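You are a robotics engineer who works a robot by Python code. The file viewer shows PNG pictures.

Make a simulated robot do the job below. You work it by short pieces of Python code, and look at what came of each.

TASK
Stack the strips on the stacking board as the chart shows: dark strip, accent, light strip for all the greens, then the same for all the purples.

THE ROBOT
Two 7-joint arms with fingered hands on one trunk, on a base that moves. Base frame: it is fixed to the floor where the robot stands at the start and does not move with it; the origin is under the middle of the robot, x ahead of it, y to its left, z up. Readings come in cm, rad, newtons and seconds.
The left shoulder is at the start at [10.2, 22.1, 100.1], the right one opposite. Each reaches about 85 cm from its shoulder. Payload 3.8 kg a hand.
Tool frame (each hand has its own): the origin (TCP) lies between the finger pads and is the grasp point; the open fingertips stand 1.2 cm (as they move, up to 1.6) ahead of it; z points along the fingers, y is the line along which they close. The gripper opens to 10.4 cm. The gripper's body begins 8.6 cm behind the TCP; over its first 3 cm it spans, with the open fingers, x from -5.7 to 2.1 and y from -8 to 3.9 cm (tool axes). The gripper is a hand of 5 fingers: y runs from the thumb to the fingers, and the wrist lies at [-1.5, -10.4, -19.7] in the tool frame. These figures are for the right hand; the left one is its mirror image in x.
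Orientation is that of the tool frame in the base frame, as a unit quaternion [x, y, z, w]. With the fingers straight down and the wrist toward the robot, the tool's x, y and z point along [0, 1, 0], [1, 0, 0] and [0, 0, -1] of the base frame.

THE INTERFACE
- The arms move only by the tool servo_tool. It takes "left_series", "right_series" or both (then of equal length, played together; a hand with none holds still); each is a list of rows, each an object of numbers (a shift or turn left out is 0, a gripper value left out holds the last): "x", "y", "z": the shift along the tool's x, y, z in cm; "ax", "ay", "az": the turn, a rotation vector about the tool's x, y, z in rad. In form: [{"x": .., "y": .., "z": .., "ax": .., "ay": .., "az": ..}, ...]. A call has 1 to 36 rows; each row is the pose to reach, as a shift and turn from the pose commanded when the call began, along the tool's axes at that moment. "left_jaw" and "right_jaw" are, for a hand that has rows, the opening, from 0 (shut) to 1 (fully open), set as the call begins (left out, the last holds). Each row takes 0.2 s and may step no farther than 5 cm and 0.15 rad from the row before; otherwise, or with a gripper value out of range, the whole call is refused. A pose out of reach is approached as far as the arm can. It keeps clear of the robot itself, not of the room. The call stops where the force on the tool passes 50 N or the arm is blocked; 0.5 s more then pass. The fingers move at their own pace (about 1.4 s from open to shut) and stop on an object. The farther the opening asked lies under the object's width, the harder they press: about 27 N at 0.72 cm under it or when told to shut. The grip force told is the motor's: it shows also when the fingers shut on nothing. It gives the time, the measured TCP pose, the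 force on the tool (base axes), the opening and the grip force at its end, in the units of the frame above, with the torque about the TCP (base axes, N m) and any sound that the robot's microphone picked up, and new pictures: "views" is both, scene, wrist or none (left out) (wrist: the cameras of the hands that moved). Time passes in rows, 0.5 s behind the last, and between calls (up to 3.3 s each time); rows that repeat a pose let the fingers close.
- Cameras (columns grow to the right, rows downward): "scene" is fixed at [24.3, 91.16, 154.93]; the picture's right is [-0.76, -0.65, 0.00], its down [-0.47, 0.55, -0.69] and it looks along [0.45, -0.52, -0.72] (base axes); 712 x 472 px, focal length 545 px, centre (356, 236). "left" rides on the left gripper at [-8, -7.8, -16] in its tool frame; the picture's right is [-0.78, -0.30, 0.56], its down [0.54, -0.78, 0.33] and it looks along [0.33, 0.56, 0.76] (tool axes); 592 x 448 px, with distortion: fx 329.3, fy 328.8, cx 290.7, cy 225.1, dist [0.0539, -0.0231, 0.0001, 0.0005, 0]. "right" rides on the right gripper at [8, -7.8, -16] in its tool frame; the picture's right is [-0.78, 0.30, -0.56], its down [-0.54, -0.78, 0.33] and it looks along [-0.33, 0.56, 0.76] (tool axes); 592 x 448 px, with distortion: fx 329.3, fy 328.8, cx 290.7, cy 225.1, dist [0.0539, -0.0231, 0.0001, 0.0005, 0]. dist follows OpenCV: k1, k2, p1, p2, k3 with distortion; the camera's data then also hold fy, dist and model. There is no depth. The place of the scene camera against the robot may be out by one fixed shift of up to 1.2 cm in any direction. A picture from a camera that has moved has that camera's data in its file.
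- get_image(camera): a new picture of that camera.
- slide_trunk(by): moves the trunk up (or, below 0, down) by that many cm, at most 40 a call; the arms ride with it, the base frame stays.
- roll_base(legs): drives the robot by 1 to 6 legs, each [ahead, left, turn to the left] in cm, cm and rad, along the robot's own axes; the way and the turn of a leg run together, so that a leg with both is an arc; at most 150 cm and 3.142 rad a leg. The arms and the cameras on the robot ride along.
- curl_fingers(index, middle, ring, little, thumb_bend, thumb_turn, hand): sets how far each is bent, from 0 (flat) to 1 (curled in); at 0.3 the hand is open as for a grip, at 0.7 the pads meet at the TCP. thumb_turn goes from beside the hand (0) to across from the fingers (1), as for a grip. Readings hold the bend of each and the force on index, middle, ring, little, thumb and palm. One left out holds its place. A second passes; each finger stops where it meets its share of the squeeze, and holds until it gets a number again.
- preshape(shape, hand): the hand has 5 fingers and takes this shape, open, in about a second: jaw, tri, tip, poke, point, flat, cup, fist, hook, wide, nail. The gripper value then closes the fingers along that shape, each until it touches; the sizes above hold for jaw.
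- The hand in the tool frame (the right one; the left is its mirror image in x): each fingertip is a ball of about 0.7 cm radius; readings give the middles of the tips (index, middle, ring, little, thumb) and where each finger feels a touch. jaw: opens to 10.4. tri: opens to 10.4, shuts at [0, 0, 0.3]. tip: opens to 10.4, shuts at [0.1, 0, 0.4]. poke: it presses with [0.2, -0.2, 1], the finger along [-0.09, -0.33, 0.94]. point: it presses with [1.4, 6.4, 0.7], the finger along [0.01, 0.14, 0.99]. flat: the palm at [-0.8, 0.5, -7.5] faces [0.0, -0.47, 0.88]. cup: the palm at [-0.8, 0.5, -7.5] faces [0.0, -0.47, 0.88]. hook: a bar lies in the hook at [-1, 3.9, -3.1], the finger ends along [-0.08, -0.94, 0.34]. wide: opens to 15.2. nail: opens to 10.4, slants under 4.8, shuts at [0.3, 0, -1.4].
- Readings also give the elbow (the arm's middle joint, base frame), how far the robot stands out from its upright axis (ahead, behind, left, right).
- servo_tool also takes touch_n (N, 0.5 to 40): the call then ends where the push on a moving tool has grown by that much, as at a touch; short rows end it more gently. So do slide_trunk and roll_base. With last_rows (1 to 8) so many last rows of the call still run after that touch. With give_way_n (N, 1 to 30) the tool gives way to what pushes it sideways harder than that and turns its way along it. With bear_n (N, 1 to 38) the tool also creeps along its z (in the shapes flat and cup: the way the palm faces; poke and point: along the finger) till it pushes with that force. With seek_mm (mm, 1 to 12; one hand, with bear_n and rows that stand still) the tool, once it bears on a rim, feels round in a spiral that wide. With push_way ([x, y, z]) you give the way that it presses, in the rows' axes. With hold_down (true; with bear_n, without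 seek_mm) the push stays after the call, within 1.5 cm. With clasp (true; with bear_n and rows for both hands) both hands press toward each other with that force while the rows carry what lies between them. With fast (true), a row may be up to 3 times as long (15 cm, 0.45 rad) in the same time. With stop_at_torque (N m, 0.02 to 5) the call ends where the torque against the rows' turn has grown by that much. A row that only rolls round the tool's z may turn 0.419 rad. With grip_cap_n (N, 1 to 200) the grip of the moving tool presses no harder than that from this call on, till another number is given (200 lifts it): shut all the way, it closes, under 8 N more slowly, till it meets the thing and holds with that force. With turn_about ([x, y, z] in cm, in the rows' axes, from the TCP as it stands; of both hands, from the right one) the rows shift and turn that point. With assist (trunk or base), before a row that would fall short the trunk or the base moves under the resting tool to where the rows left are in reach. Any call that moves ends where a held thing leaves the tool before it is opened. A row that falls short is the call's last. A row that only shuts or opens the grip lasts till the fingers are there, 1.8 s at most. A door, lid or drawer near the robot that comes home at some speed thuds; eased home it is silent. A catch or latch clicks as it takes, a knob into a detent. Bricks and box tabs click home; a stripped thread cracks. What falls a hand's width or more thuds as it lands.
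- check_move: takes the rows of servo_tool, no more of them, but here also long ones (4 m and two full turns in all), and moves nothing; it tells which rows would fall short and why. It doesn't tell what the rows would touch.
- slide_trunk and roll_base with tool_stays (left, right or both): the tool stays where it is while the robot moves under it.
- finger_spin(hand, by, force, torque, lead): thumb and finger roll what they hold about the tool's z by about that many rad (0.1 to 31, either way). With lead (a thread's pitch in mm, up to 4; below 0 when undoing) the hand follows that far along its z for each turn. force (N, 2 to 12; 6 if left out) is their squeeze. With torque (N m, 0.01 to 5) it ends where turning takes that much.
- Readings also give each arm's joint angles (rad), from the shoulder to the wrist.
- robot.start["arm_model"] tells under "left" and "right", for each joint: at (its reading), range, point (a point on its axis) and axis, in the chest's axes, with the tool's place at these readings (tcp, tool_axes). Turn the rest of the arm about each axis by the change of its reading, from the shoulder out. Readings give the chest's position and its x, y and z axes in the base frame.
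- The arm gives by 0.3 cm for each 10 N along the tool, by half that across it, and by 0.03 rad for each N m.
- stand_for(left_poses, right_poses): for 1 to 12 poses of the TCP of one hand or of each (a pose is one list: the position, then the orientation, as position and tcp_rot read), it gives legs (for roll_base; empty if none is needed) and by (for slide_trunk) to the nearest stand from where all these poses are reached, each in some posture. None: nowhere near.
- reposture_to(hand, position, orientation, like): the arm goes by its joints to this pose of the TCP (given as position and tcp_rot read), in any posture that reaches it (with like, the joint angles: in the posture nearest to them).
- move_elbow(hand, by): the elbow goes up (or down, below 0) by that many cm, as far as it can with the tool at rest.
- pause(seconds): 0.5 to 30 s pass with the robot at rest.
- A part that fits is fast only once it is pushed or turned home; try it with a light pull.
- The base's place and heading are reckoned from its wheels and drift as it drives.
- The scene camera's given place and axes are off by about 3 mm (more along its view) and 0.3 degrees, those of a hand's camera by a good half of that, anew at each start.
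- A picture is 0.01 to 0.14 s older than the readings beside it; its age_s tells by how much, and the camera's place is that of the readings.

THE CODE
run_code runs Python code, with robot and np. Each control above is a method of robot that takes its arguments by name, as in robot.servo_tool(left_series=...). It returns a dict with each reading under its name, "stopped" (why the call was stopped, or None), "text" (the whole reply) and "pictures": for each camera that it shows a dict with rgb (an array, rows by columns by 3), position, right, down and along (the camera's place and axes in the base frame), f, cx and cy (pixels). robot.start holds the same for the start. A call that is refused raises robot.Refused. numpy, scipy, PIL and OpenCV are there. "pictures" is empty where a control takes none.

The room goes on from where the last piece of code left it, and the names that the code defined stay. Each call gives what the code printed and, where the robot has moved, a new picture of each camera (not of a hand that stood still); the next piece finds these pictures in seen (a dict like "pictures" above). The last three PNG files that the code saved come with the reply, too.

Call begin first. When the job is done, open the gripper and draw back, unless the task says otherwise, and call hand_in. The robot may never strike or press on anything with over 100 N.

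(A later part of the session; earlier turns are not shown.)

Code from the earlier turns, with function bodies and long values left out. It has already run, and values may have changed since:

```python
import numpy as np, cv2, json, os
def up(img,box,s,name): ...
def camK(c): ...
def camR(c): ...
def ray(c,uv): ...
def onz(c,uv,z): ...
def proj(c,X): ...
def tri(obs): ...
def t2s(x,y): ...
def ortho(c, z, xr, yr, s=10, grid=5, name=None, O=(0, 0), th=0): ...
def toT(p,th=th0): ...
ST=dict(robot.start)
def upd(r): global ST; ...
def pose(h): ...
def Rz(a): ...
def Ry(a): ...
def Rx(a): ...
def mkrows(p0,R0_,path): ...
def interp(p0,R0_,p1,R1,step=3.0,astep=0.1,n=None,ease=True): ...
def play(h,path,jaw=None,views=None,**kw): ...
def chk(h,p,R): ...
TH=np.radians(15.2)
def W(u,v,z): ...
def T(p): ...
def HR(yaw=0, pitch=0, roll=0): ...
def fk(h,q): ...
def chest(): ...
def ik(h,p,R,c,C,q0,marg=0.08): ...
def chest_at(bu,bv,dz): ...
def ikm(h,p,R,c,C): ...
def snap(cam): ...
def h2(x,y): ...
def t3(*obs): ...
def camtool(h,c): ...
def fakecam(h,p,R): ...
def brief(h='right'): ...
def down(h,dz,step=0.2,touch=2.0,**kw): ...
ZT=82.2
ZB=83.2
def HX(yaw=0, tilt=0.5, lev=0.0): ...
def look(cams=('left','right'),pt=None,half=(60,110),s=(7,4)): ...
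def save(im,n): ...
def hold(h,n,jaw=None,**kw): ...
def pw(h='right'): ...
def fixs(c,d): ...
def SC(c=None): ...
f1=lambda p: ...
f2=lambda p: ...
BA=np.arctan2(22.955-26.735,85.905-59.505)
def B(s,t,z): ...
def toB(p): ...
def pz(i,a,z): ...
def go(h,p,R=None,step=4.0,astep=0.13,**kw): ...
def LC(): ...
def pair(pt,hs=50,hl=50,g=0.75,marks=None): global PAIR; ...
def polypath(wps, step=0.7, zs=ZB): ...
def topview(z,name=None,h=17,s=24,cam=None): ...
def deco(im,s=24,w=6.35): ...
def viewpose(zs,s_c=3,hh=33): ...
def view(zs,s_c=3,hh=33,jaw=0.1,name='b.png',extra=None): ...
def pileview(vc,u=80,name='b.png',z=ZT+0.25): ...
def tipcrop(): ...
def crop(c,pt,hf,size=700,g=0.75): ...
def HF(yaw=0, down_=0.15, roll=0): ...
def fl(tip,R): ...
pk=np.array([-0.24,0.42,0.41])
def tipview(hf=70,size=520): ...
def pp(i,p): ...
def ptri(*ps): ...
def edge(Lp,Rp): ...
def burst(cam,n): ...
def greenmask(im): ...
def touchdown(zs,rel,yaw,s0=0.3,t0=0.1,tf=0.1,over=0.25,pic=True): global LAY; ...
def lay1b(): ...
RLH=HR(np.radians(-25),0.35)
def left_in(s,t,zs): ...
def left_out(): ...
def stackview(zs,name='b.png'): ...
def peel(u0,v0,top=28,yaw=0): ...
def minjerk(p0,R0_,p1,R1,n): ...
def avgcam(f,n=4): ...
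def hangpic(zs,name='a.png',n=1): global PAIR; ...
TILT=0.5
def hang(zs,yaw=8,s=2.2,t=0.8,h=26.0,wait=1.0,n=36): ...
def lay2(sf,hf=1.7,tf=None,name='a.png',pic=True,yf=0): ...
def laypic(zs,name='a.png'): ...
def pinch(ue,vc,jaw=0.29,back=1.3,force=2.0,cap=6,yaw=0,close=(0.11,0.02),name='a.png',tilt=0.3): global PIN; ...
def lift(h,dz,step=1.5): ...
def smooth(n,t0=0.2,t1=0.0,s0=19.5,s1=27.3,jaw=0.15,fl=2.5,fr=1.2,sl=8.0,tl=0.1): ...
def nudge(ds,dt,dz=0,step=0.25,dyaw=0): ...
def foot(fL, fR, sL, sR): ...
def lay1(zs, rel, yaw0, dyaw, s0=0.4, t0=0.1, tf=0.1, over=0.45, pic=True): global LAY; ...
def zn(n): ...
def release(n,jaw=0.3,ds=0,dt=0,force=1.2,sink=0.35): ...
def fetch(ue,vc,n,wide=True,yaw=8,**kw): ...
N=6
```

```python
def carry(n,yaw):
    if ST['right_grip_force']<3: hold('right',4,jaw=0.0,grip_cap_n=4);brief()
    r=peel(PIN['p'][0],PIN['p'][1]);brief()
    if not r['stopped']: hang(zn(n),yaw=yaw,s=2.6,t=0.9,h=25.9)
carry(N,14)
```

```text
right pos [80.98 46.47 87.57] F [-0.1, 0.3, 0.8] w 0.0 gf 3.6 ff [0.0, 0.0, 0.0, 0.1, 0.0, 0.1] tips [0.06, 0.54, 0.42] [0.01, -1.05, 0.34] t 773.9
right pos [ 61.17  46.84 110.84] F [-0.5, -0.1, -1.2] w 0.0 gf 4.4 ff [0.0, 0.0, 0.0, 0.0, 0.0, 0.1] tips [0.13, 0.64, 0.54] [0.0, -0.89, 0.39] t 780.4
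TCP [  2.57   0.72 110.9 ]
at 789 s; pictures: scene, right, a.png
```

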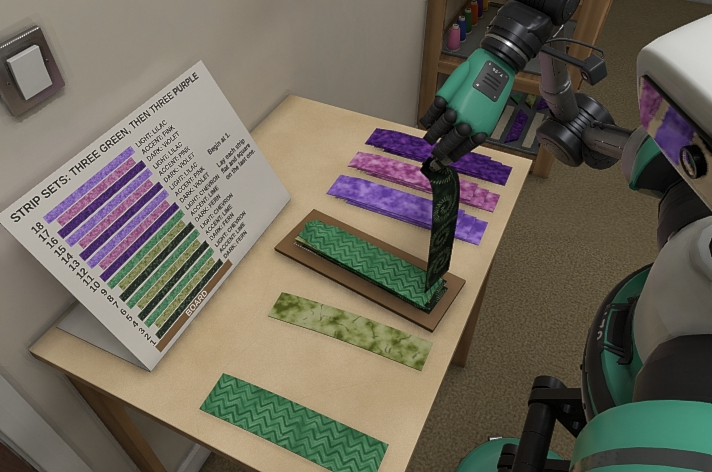

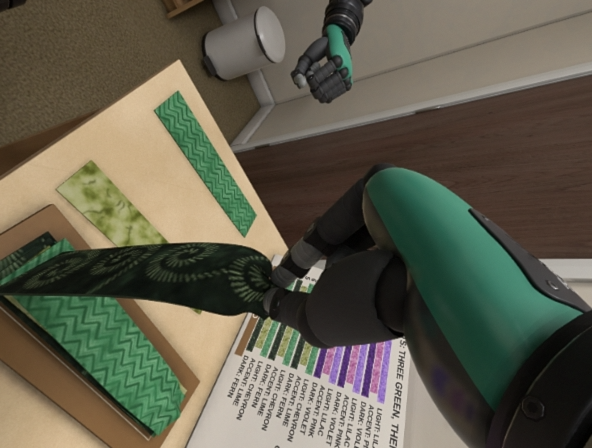

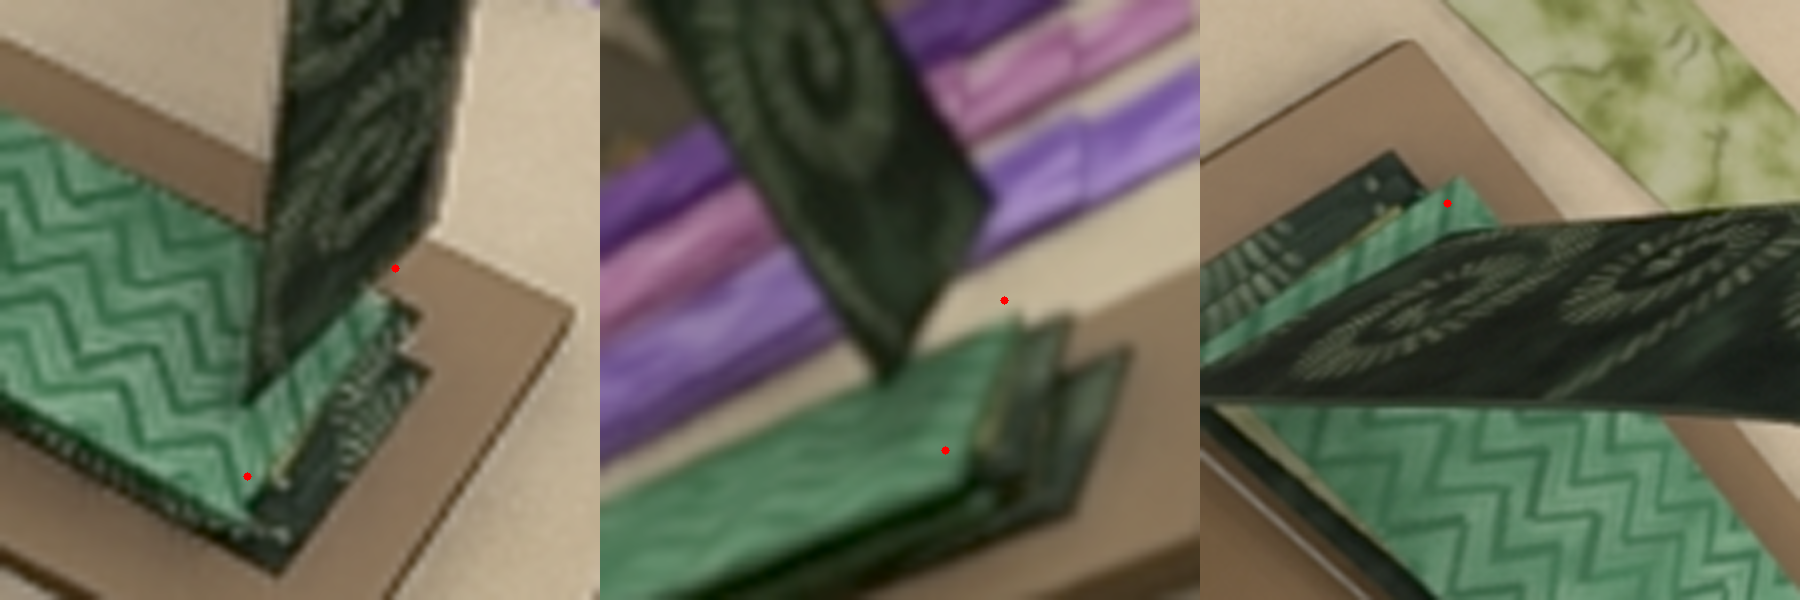

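```python
rel,tw,st=foot([(245,405),(885,388)],[(440,222),(997,200)],[(243,512),(965,485)],[(392,302),(1022,312)])
lay1(st[2],rel,14,tw,s0=st[0]+0.15,t0=0.0)
```

```text
foot [ 1.09  2.58 86.39] [-0.06 -3.41 86.83] res 0.2 twist 10.9 rel [ -2.05  -1.13 -24.29] | stack [ 0.44  3.65 84.58] [ 0.26 -2.45 85.  ]
touch [0.04 0.01 0.05]
TCP [ 10.29   1.12 104.19]
at 802 s; pictures: scene, right, a.png
```

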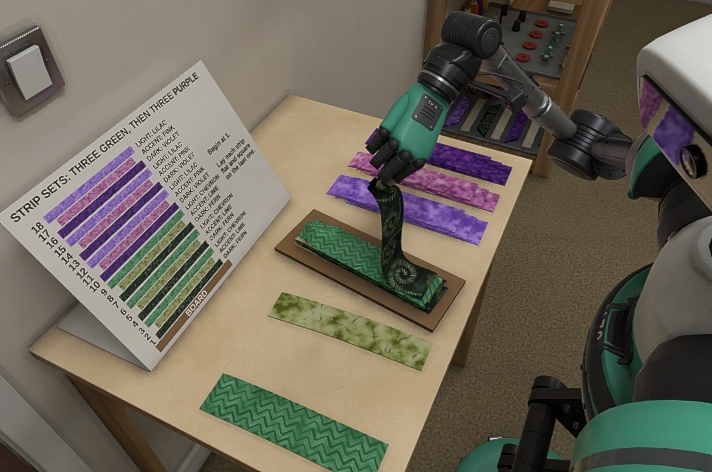

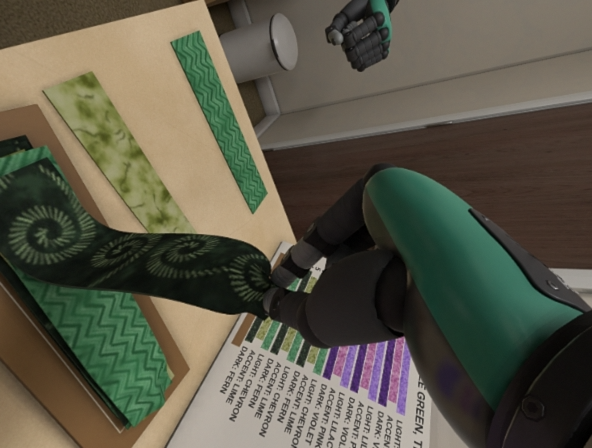

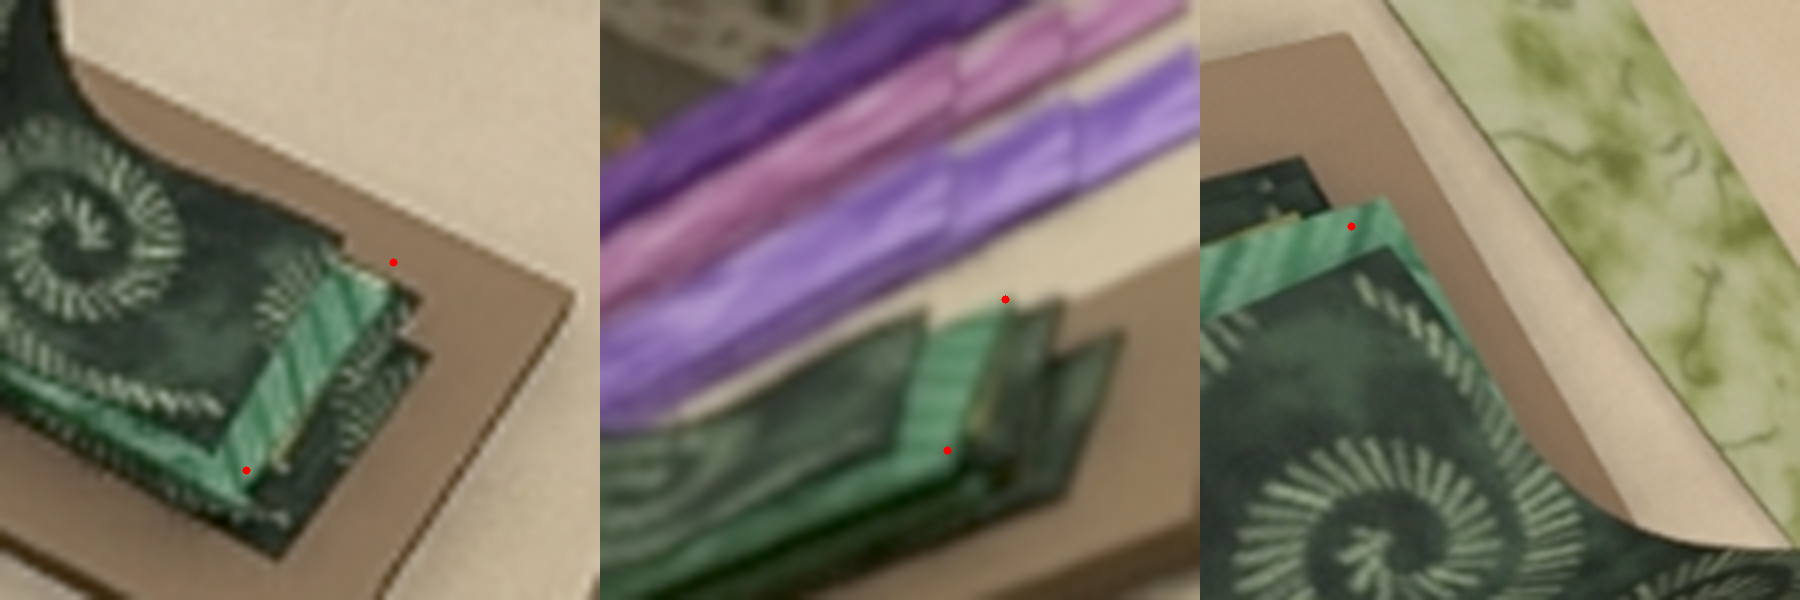

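```python
print(ptri((210,452),(892,455),None),ptri((345,238),(930,307),None))
def reland(ds,dt,over=0.45):
    zs,H,s0,th_,yaw,tf,o,sh=[LAY[k] for k in ('zs','H','s0','th','yaw','tf','o','sh')]
    play('right',polypath([(sh+5.3,th_,H-2.8,yaw,TILT),(sh+3.2,th_,H-1.3,yaw,TILT),(sh+1.6,th_,H-0.45,yaw,TILT)],0.4,zs))
    play('right',polypath([(sh+1.0,th_,H+0.6,yaw,TILT)],0.12,zs))
    rel=np.array([-o,0,-(H-0.3)])
    lay1(zs,rel,yaw,0,s0=s0+ds,t0=th_+dt,tf=tf,over=over)
reland(-0.9,0.0)
```

```text
(array([ 1.26,  3.5 , 85.23]), array([ 0.2,  0. , -0.2,  0.1])) (array([ 1.54, -2.72, 85.43]), array([ 0.1,  0. , -0.1,  0. ]))
touch [ 0.04 -0.   -0.07]
TCP [  9.52   1.16 104.28]
at 821 s; pictures: scene, right, a.png
```

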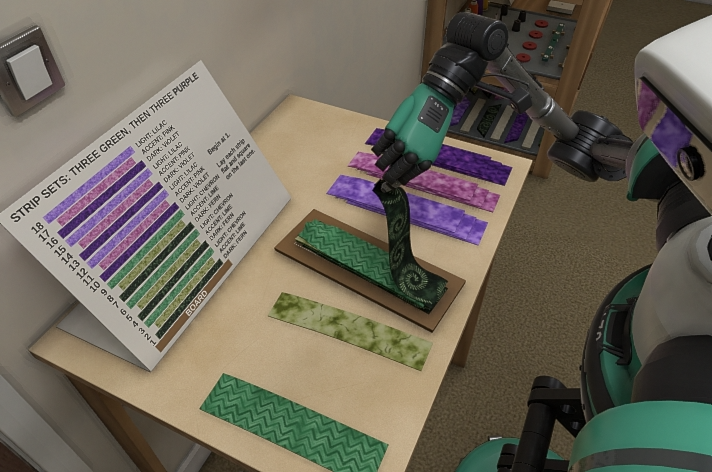

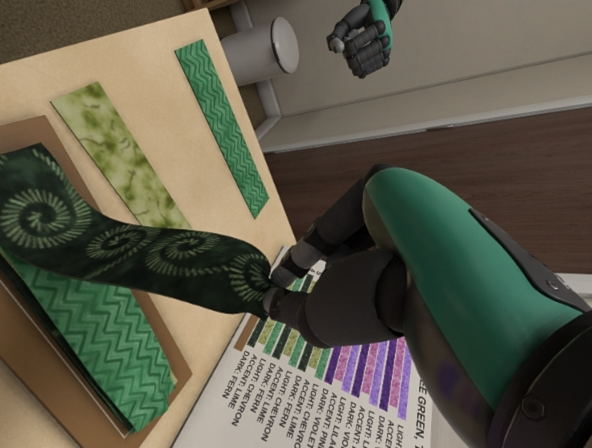

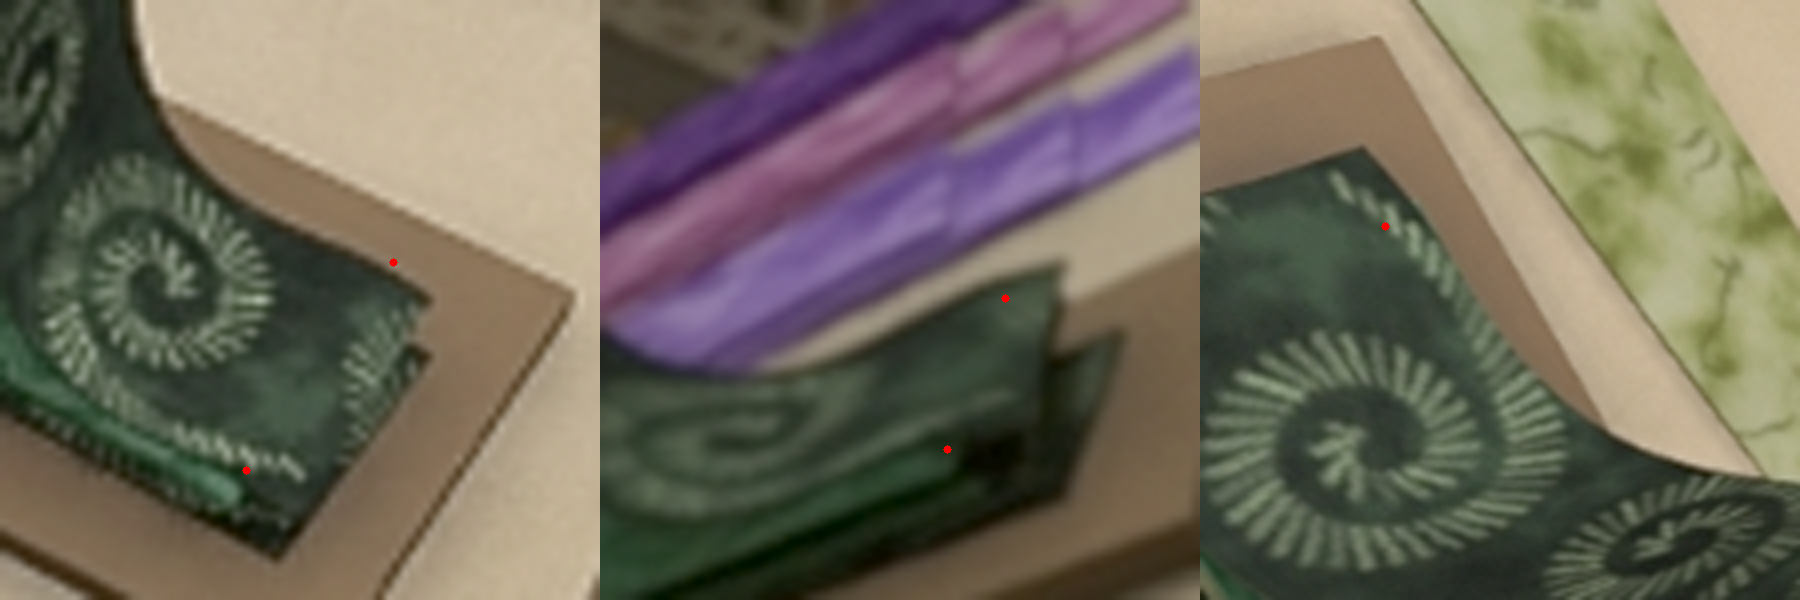

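```python
lay2(24.9,hf=2.2,tf=0.1)
```

```text
TCP [24.94 -0.07 86.88]
at 829 s; pictures: scene, right, a.png
```

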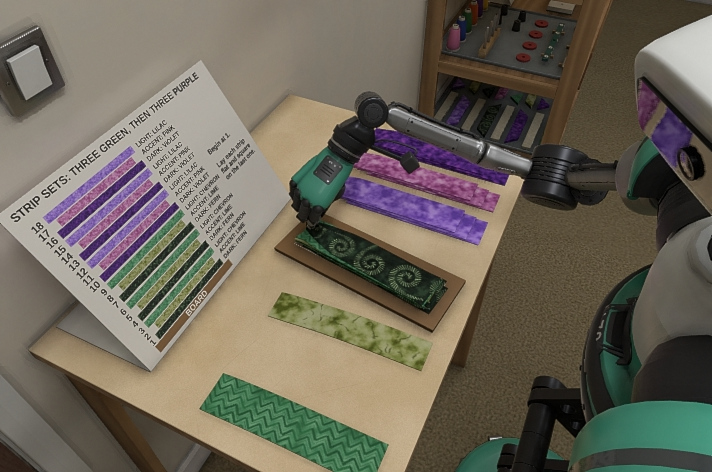

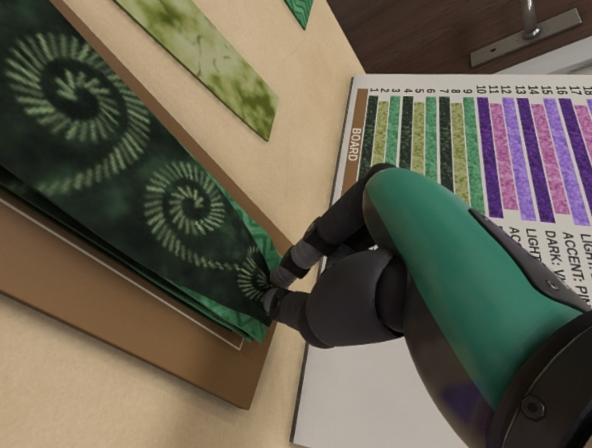

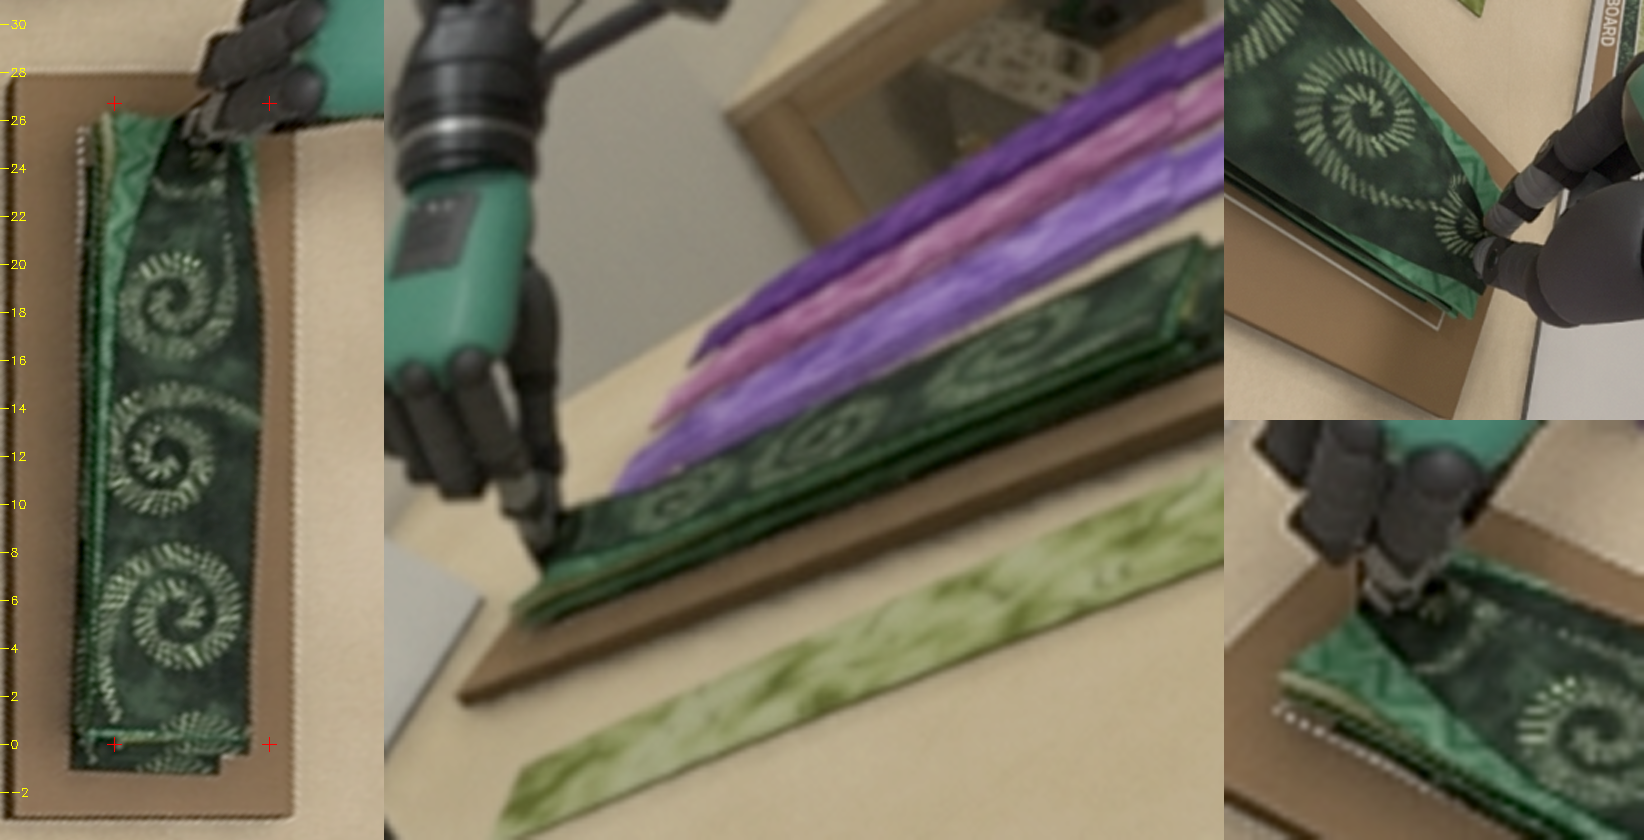

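```python
release(7,dt=0.2,sink=0.45)
```

```text
right pos [84.02 23.37 86.12] F [-0.3, 0.3, 2.7] w 0.0 gf 4.7 ff [0.1, 0.0, 0.0, 0.0, 0.0, 0.0] tips [0.13, 0.64, 0.54] [0.0, -0.89, 0.39] t 831.5
right pos [84.12 23.44 85.9 ] F [0.0, -0.2, -0.3] w 2.89 gf 1.2 ff [0.1, 0.0, 0.1, 0.0, 0.0, 0.1] tips [0.1, 2.16, 0.26] [0.03, -1.65, 0.21] t 833.8
at 840 s; pictures: scene, right, b.png
```

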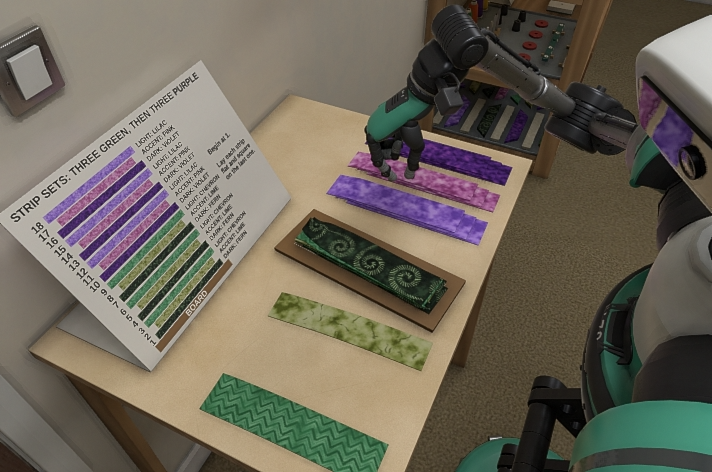

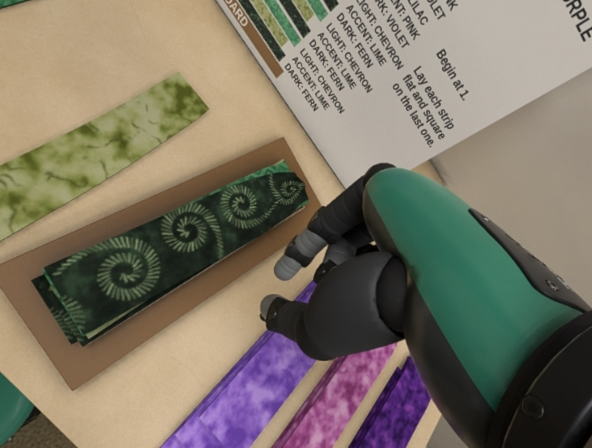

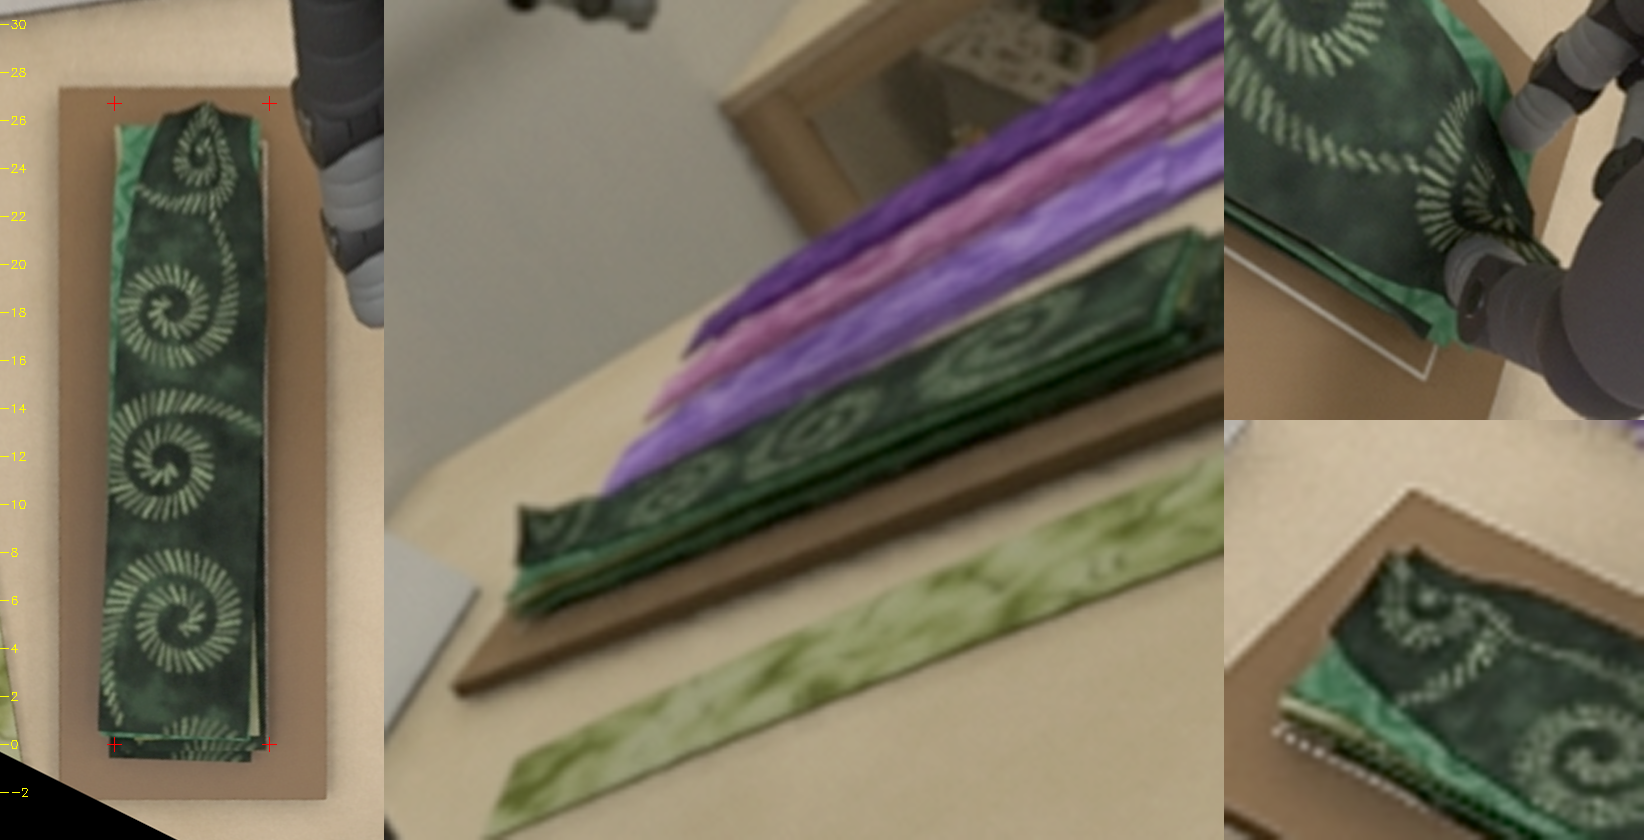

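```python
def smooth(n,t0=0.2,t1=0.0,s0=19.0,s1=27.0,jaw=0.13,fl=2.0,fr=1.0,sl=8.0,tl=0.3,shift=(0.4,0.0),sinkr=0.75):
    zs=zn(n);RF=HX(BA,0.35,0.025)
    go('right',B(22,t0,zs+9),RF,jaw=jaw)
    left_in(sl,tl,zs)
    go('left',B(sl,tl,zs+0.8)-RLH@pk,RLH,step=0.4)
    p,R=pose('left');play('left',interp(p,R,B(sl+shift[0],tl+shift[1],zs-0.05-0.03*n)-RLH@pk,RLH,0.15,ease=False),touch_n=4)
    hold('left',4,bear_n=fl,push_way=pw('left'),hold_down=True);print('left tip',toB(pose('left')[0]+pose('left')[1]@np.array(ST['left_fingertips'][0])),ST['left_contact_force'])
    go('right',B(s0,t0,zs+2.0),RF)
    go('right',B(s0,t0,zs+sinkr),RF,step=0.3)
    p0,R0_=pose('right');z=p0[2]
    play('right',interp(p0,R0_,B(s1,t1,z),R0_,n=22,ease=False),bear_n=fr,push_way=pw());print('right',toB(pose('right')[0]),ST['right_contact_force'],'left',ST['left_contact_force'])
    lift('right',6)
    left_out()
    stackview(zs)
smooth(7,t0=0.0,t1=-0.2,tl=0.5,shift=(0.4,-0.3))
```

```text
left tip [ 8.08  0.38 85.37] [-1.6, 0.3, 2.0]
right [27.02 -0.09 85.77] [0.1, -0.5, -0.3] left [1.5, -0.1, 1.7]
at 877 s; pictures: scene, b.png
```

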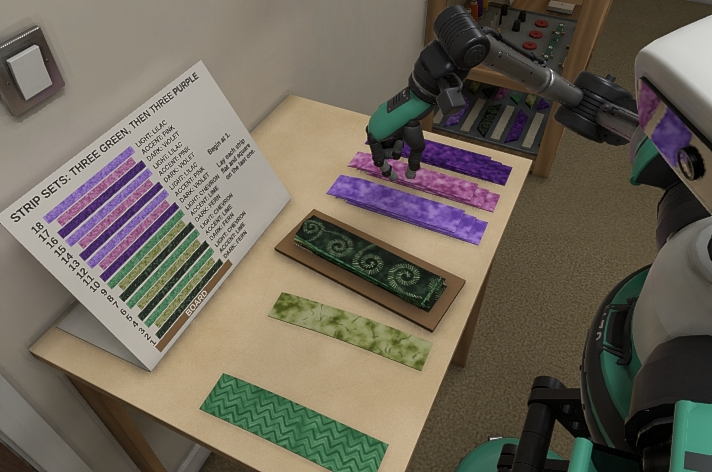

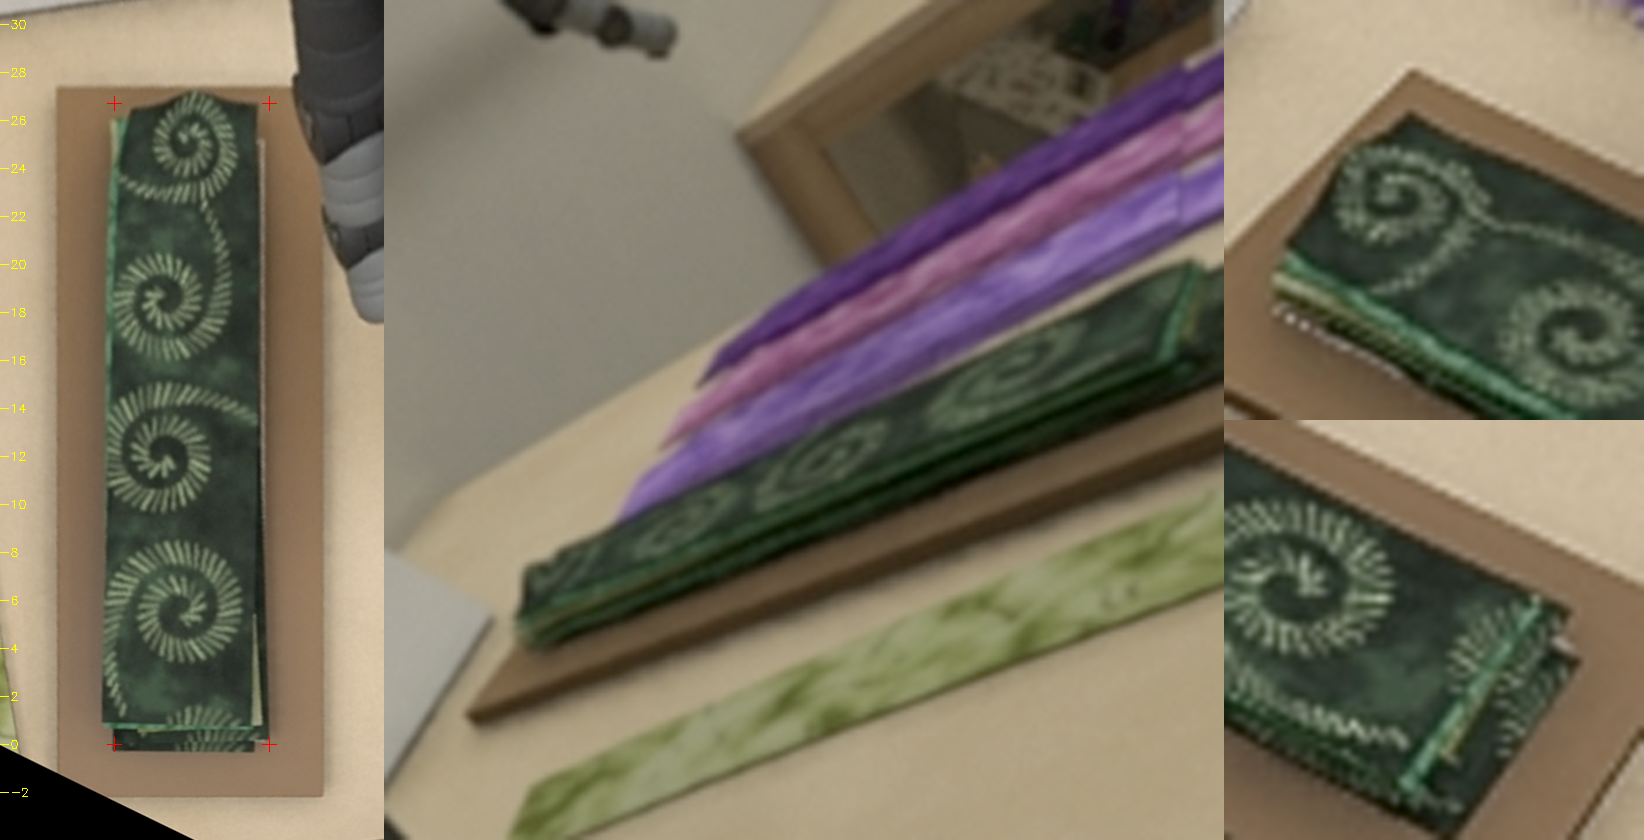

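```python
def findend(c,ue,vc):
    s=20;im=ortho(c,ZT+0.2,(ue-5,ue+3),(vc-4.4,vc+4.4),s,grid=0,th=TH).astype(float)
    im=cv2.GaussianBlur(im,(0,0),1.0)
    ref=np.median(im[2:20].reshape(-1,3),axis=0);ch=im/im.sum(2,keepdims=True).clip(1);rc=ref/ref.sum()
    m=(np.linalg.norm(ch-rc,axis=2)>0.04)|(im.sum(2)<0.4*ref.sum())
    rows=np.where(m[:,int(2.6*s):int(6.2*s)].mean(1)>0.6)[0];r0=rows[0]
    es=[]
    for r in range(r0+int(0.6*s),r0+int(1.6*s)):
        row=m[r];c0=len(row)//2;a=c0;b=c0
        while a>0 and row[a-1]: a-=1
        while b<len(row)-1 and row[b+1]: b+=1
        es.append((a,b+1))
    a,b=np.median(es,axis=0)
    return ue+3-r0/s, vc+4.4-(a+b)/2/s, (b-a)/s
def pinch(ue,vc,jaw=0.29,back=1.3,force=2.0,cap=6,yaw=0,close=(0.11,0.02),name='a.png',tilt=0.3,auto=True):
    global PIN
    R=HX(yaw,tilt,0.025)
    go('right',W(ue-back-3,vc+2,93),R,jaw=jaw);upd(robot.pause(seconds=0.5))
    c=snap('right');ov=ortho(c,ZT+0.2,(ue-7,ue+3),(vc-5,vc+5),40,grid=1,th=TH);ov=(255*(ov/255.)**0.7).astype(np.uint8)
    if auto:
        u2,v2,w2=findend(c,ue,vc);print('end',round(u2,2),round(v2,2),'width',round(w2,2))
        if abs(u2-ue)>1.2 or abs(v2-vc)>0.9 or not 4.5<w2<6.9:
            save(ov,name);raise RuntimeError('end not as expected')
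        ue,vc=u2+0.1,v2
    tg=W(ue-back,vc+0.08,84.4)
    go('right',tg,R,step=3)
    for k in range(3):
        if np.linalg.norm((tg-pose('right')[0])[:2])>0.12: go('right',tg,R)
        down('right',1.6,0.12,1.5)
        e=(tg-pose('right')[0])[:2]
        if np.linalg.norm(e)<0.25: break
        print('re-aim',e);go('right',pose('right')[0]+[0,0,1.0],R)
    hold('right',3,bear_n=force,push_way=pw());ims=[ov,tipview(70,400)]
    for jw in close:
        hold('right',4,jaw=jw,bear_n=force,push_way=pw(),grip_cap_n=cap);brief()
    ims.append(tipview(70,400))
    p0=T(pose('right')[0]);PIN=dict(p=p0,ue=ue,vc=vc)
    p,R_=pose('right');p1=W(p0[0]-0.1,p0[1],p0[2]+1.2)
    r=play('right',interp(p,R_,p1,R,0.5)+interp(p1,R,W(p0[0]-1.0,p0[1],p0[2]+4.5),HX(yaw,0.55,0.025),1.2));brief();ims.append(tipview(100,400))
    save(np.hstack(ims),name)
    tips=np.array(ST['right_fingertips']);gap=tips[0,1]-tips[4,1]
    return (not r['stopped']) and gap>1.35
def fetch(ue,vc,n,wide=True,yaw=8,**kw):
    a=dict(jaw=0.29,back=1.35,force=2.3,close=(0.02,)) if wide else dict(jaw=0.26,back=1.55,force=2.5,close=(0.11,0.02))
    a.update(kw)
    if not pinch(ue,vc,name='c.png',**a): print('NOT HELD?');return
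    carry(n,yaw)
N=7
fetch(83.2,37.4,N,wide=False,yaw=-2)
```

```text
end 83.15 38.35 width 4.8
Traceback (most recent call last):
  File "code104", line 50, in <module>
    fetch(83.2,37.4,N,wide=False,yaw=-2)
    ~~~~~^^^^^^^^^^^^^^^^^^^^^^^^^^^^^^^
  File "code104", line 47, in fetch
    if not pinch(ue,vc,name='c.png',**a): print('NOT HELD?');return
           ~~~~~^^^^^^^^^^^^^^^^^^^^^^^^
  File "code104", line 24, in pinch
    save(ov,name);raise RuntimeError('end not as expected')
                  ^^^^^^^^^^^^^^^^^^^^^^^^^^^^^^^^^^^^^^^^^
RuntimeError: end not as expected
at 880 s; pictures: scene, right, c.png
```

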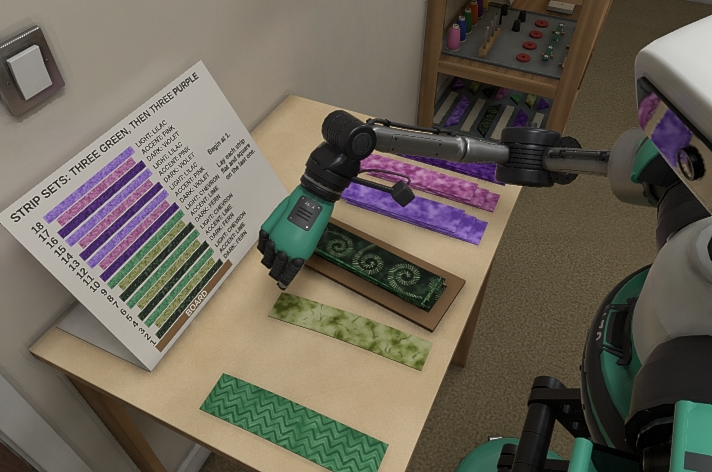

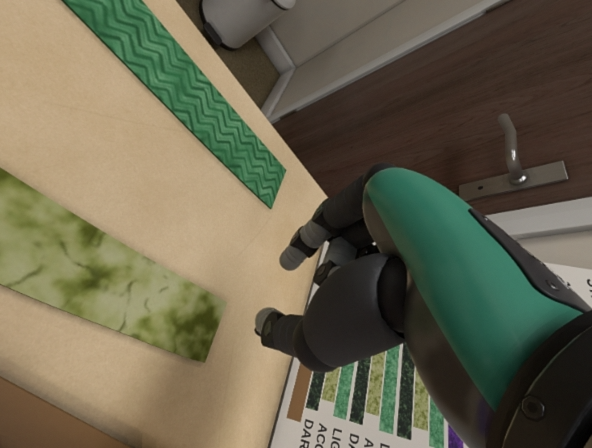

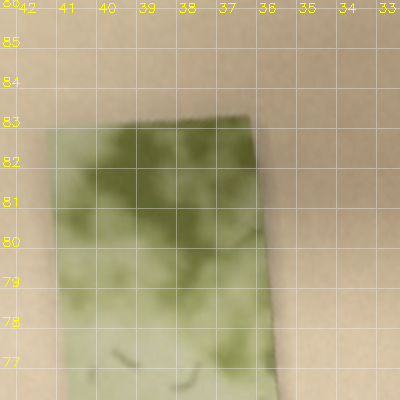

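```python
ok=pinch(83.25,38.6,jaw=0.26,back=1.55,force=2.5,close=(0.11,0.02),yaw=0.07,auto=False,name='c.png')
if ok:
    PIN['p'][1]-=0.5;carry(N,-2)
```

```text
STOPPED: stopped in row 11 (right hand): the force on the tool changed by as much as was asked; the commanded pose now lies on the row's line, as far along as the tool got
re-aim [ 0.13 -0.22]
STOPPED: stopped in row 11 (right hand): the force on the tool changed by as much as was asked; the commanded pose now lies on the row's line, as far along as the tool got
right pos [81.76 38.48 83.28] F [0.5, -0.7, 1.6] w 0.9 gf 1.4 ff [0.1, 0.1, 0.0, 0.1, 0.0, 0.0] tips [0.23, 0.61, 0.24] [0.06, -0.86, 0.12] t 892.6
right pos [81.76 38.47 83.24] F [0.5, -0.3, 3.5] w 0.49 gf 5.4 ff [0.0, 0.1, 0.0, 0.1, 0.1, 0.0] tips [0.17, 0.33, 0.2] [0.0, -0.77, 0.22] t 894.1
STOPPED: stopped in row 4 (right hand): the held thing left the tool; the commanded pose is now the measured one
right pos [81.76 38.53 83.78] F [1.0, -0.1, -0.2] w 0.37 gf 6.1 ff [0.0, 0.0, 0.1, 0.0, 0.0, 0.1] tips [0.22, 0.38, 0.28] [0.03, -0.57, 0.18] t 895.3
at 895 s; pictures: scene, right, c.png
```

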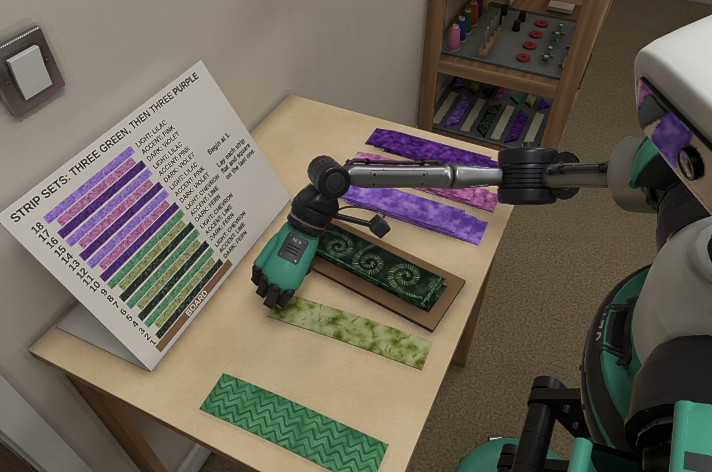

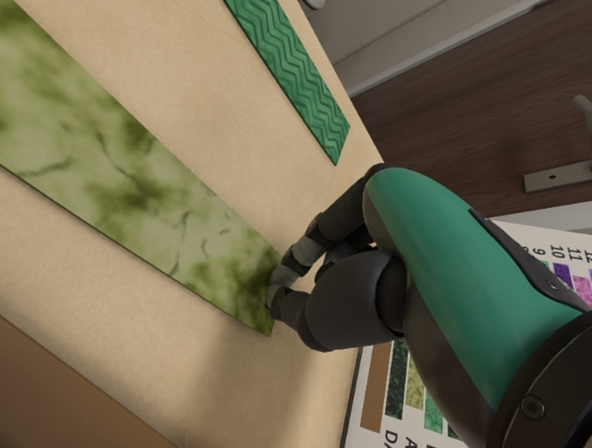

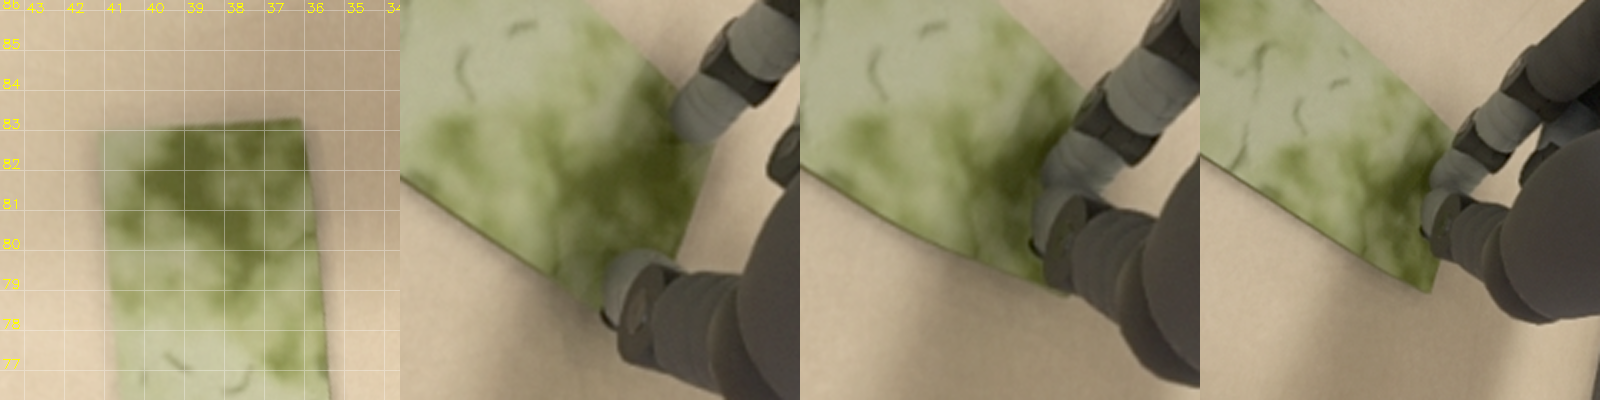

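```python
lift('right',4)
go('right',W(79,40.5,93),HX(0.07,0.3,0.025),jaw=0.27);upd(robot.pause(seconds=0.5))
c=snap('right');print(findend(c,83.2,38.6))
save((255*(ortho(c,ZT+0.2,(76,86),(33.5,43.5),40,grid=1,th=TH)/255.)**0.7).astype(np.uint8),'b.png')
```

```text
(np.float64(83.2), np.float64(38.5375), np.float64(4.725))
at 898 s; pictures: scene, right, b.png
```

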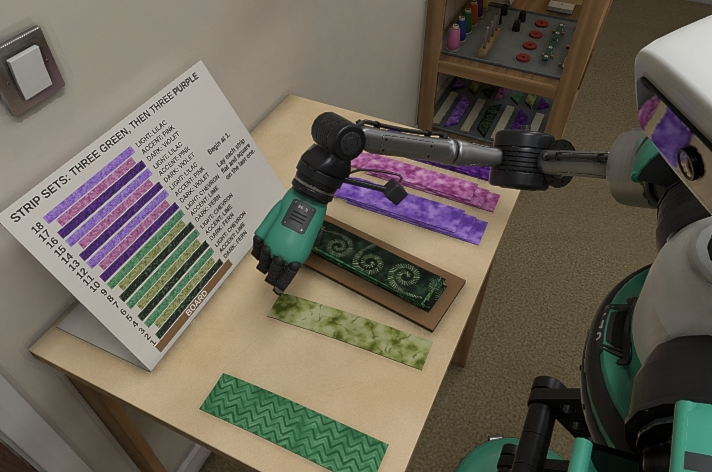

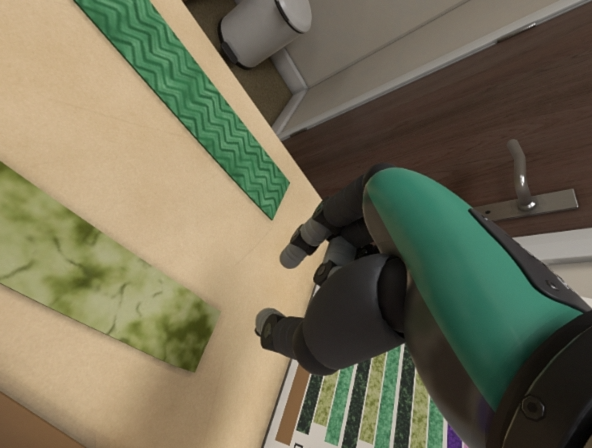

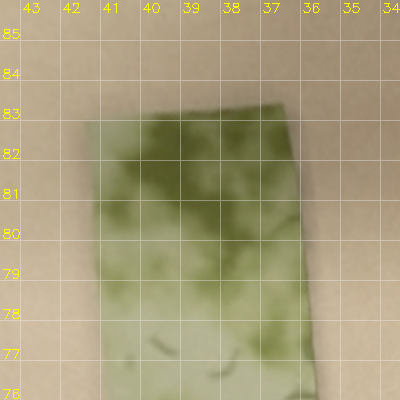

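```python
ok=pinch(83.25,38.7,jaw=0.27,back=1.65,force=4.5,close=(0.11,0.03),yaw=0.07,auto=False,name='c.png')
print(ok)
```

```text
STOPPED: stopped in row 12 (right hand): the force on the tool changed by as much as was asked; the commanded pose now lies on the row's line, as far along as the tool got
right pos [81.74 38.78 83.22] F [1.0, -0.4, 3.0] w 1.33 gf 6.2 ff [0.0, 0.0, 0.0, 0.0, 0.1, 0.1] tips [0.24, 0.34, 0.24] [0.09, -0.87, 0.09] t 906.7
right pos [81.67 38.73 83.11] F [-1.2, -0.3, 4.9] w 0.61 gf 6.5 ff [0.0, 0.1, 0.0, 0.0, 0.0, 0.1] tips [0.22, 0.26, 0.29] [0.03, -0.79, 0.14] t 908.2
STOPPED: stopped in row 4 (right hand): the held thing left the tool; the commanded pose is now the measured one
right pos [81.64 38.65 83.74] F [-0.3, -0.4, -0.2] w 0.51 gf 6.3 ff [0.1, 0.0, 0.1, 0.1, 0.0, 0.1] tips [0.13, 0.43, 0.27] [-0.01, -0.8, 0.2] t 909.4
False
at 909 s; pictures: scene, right, c.png
```

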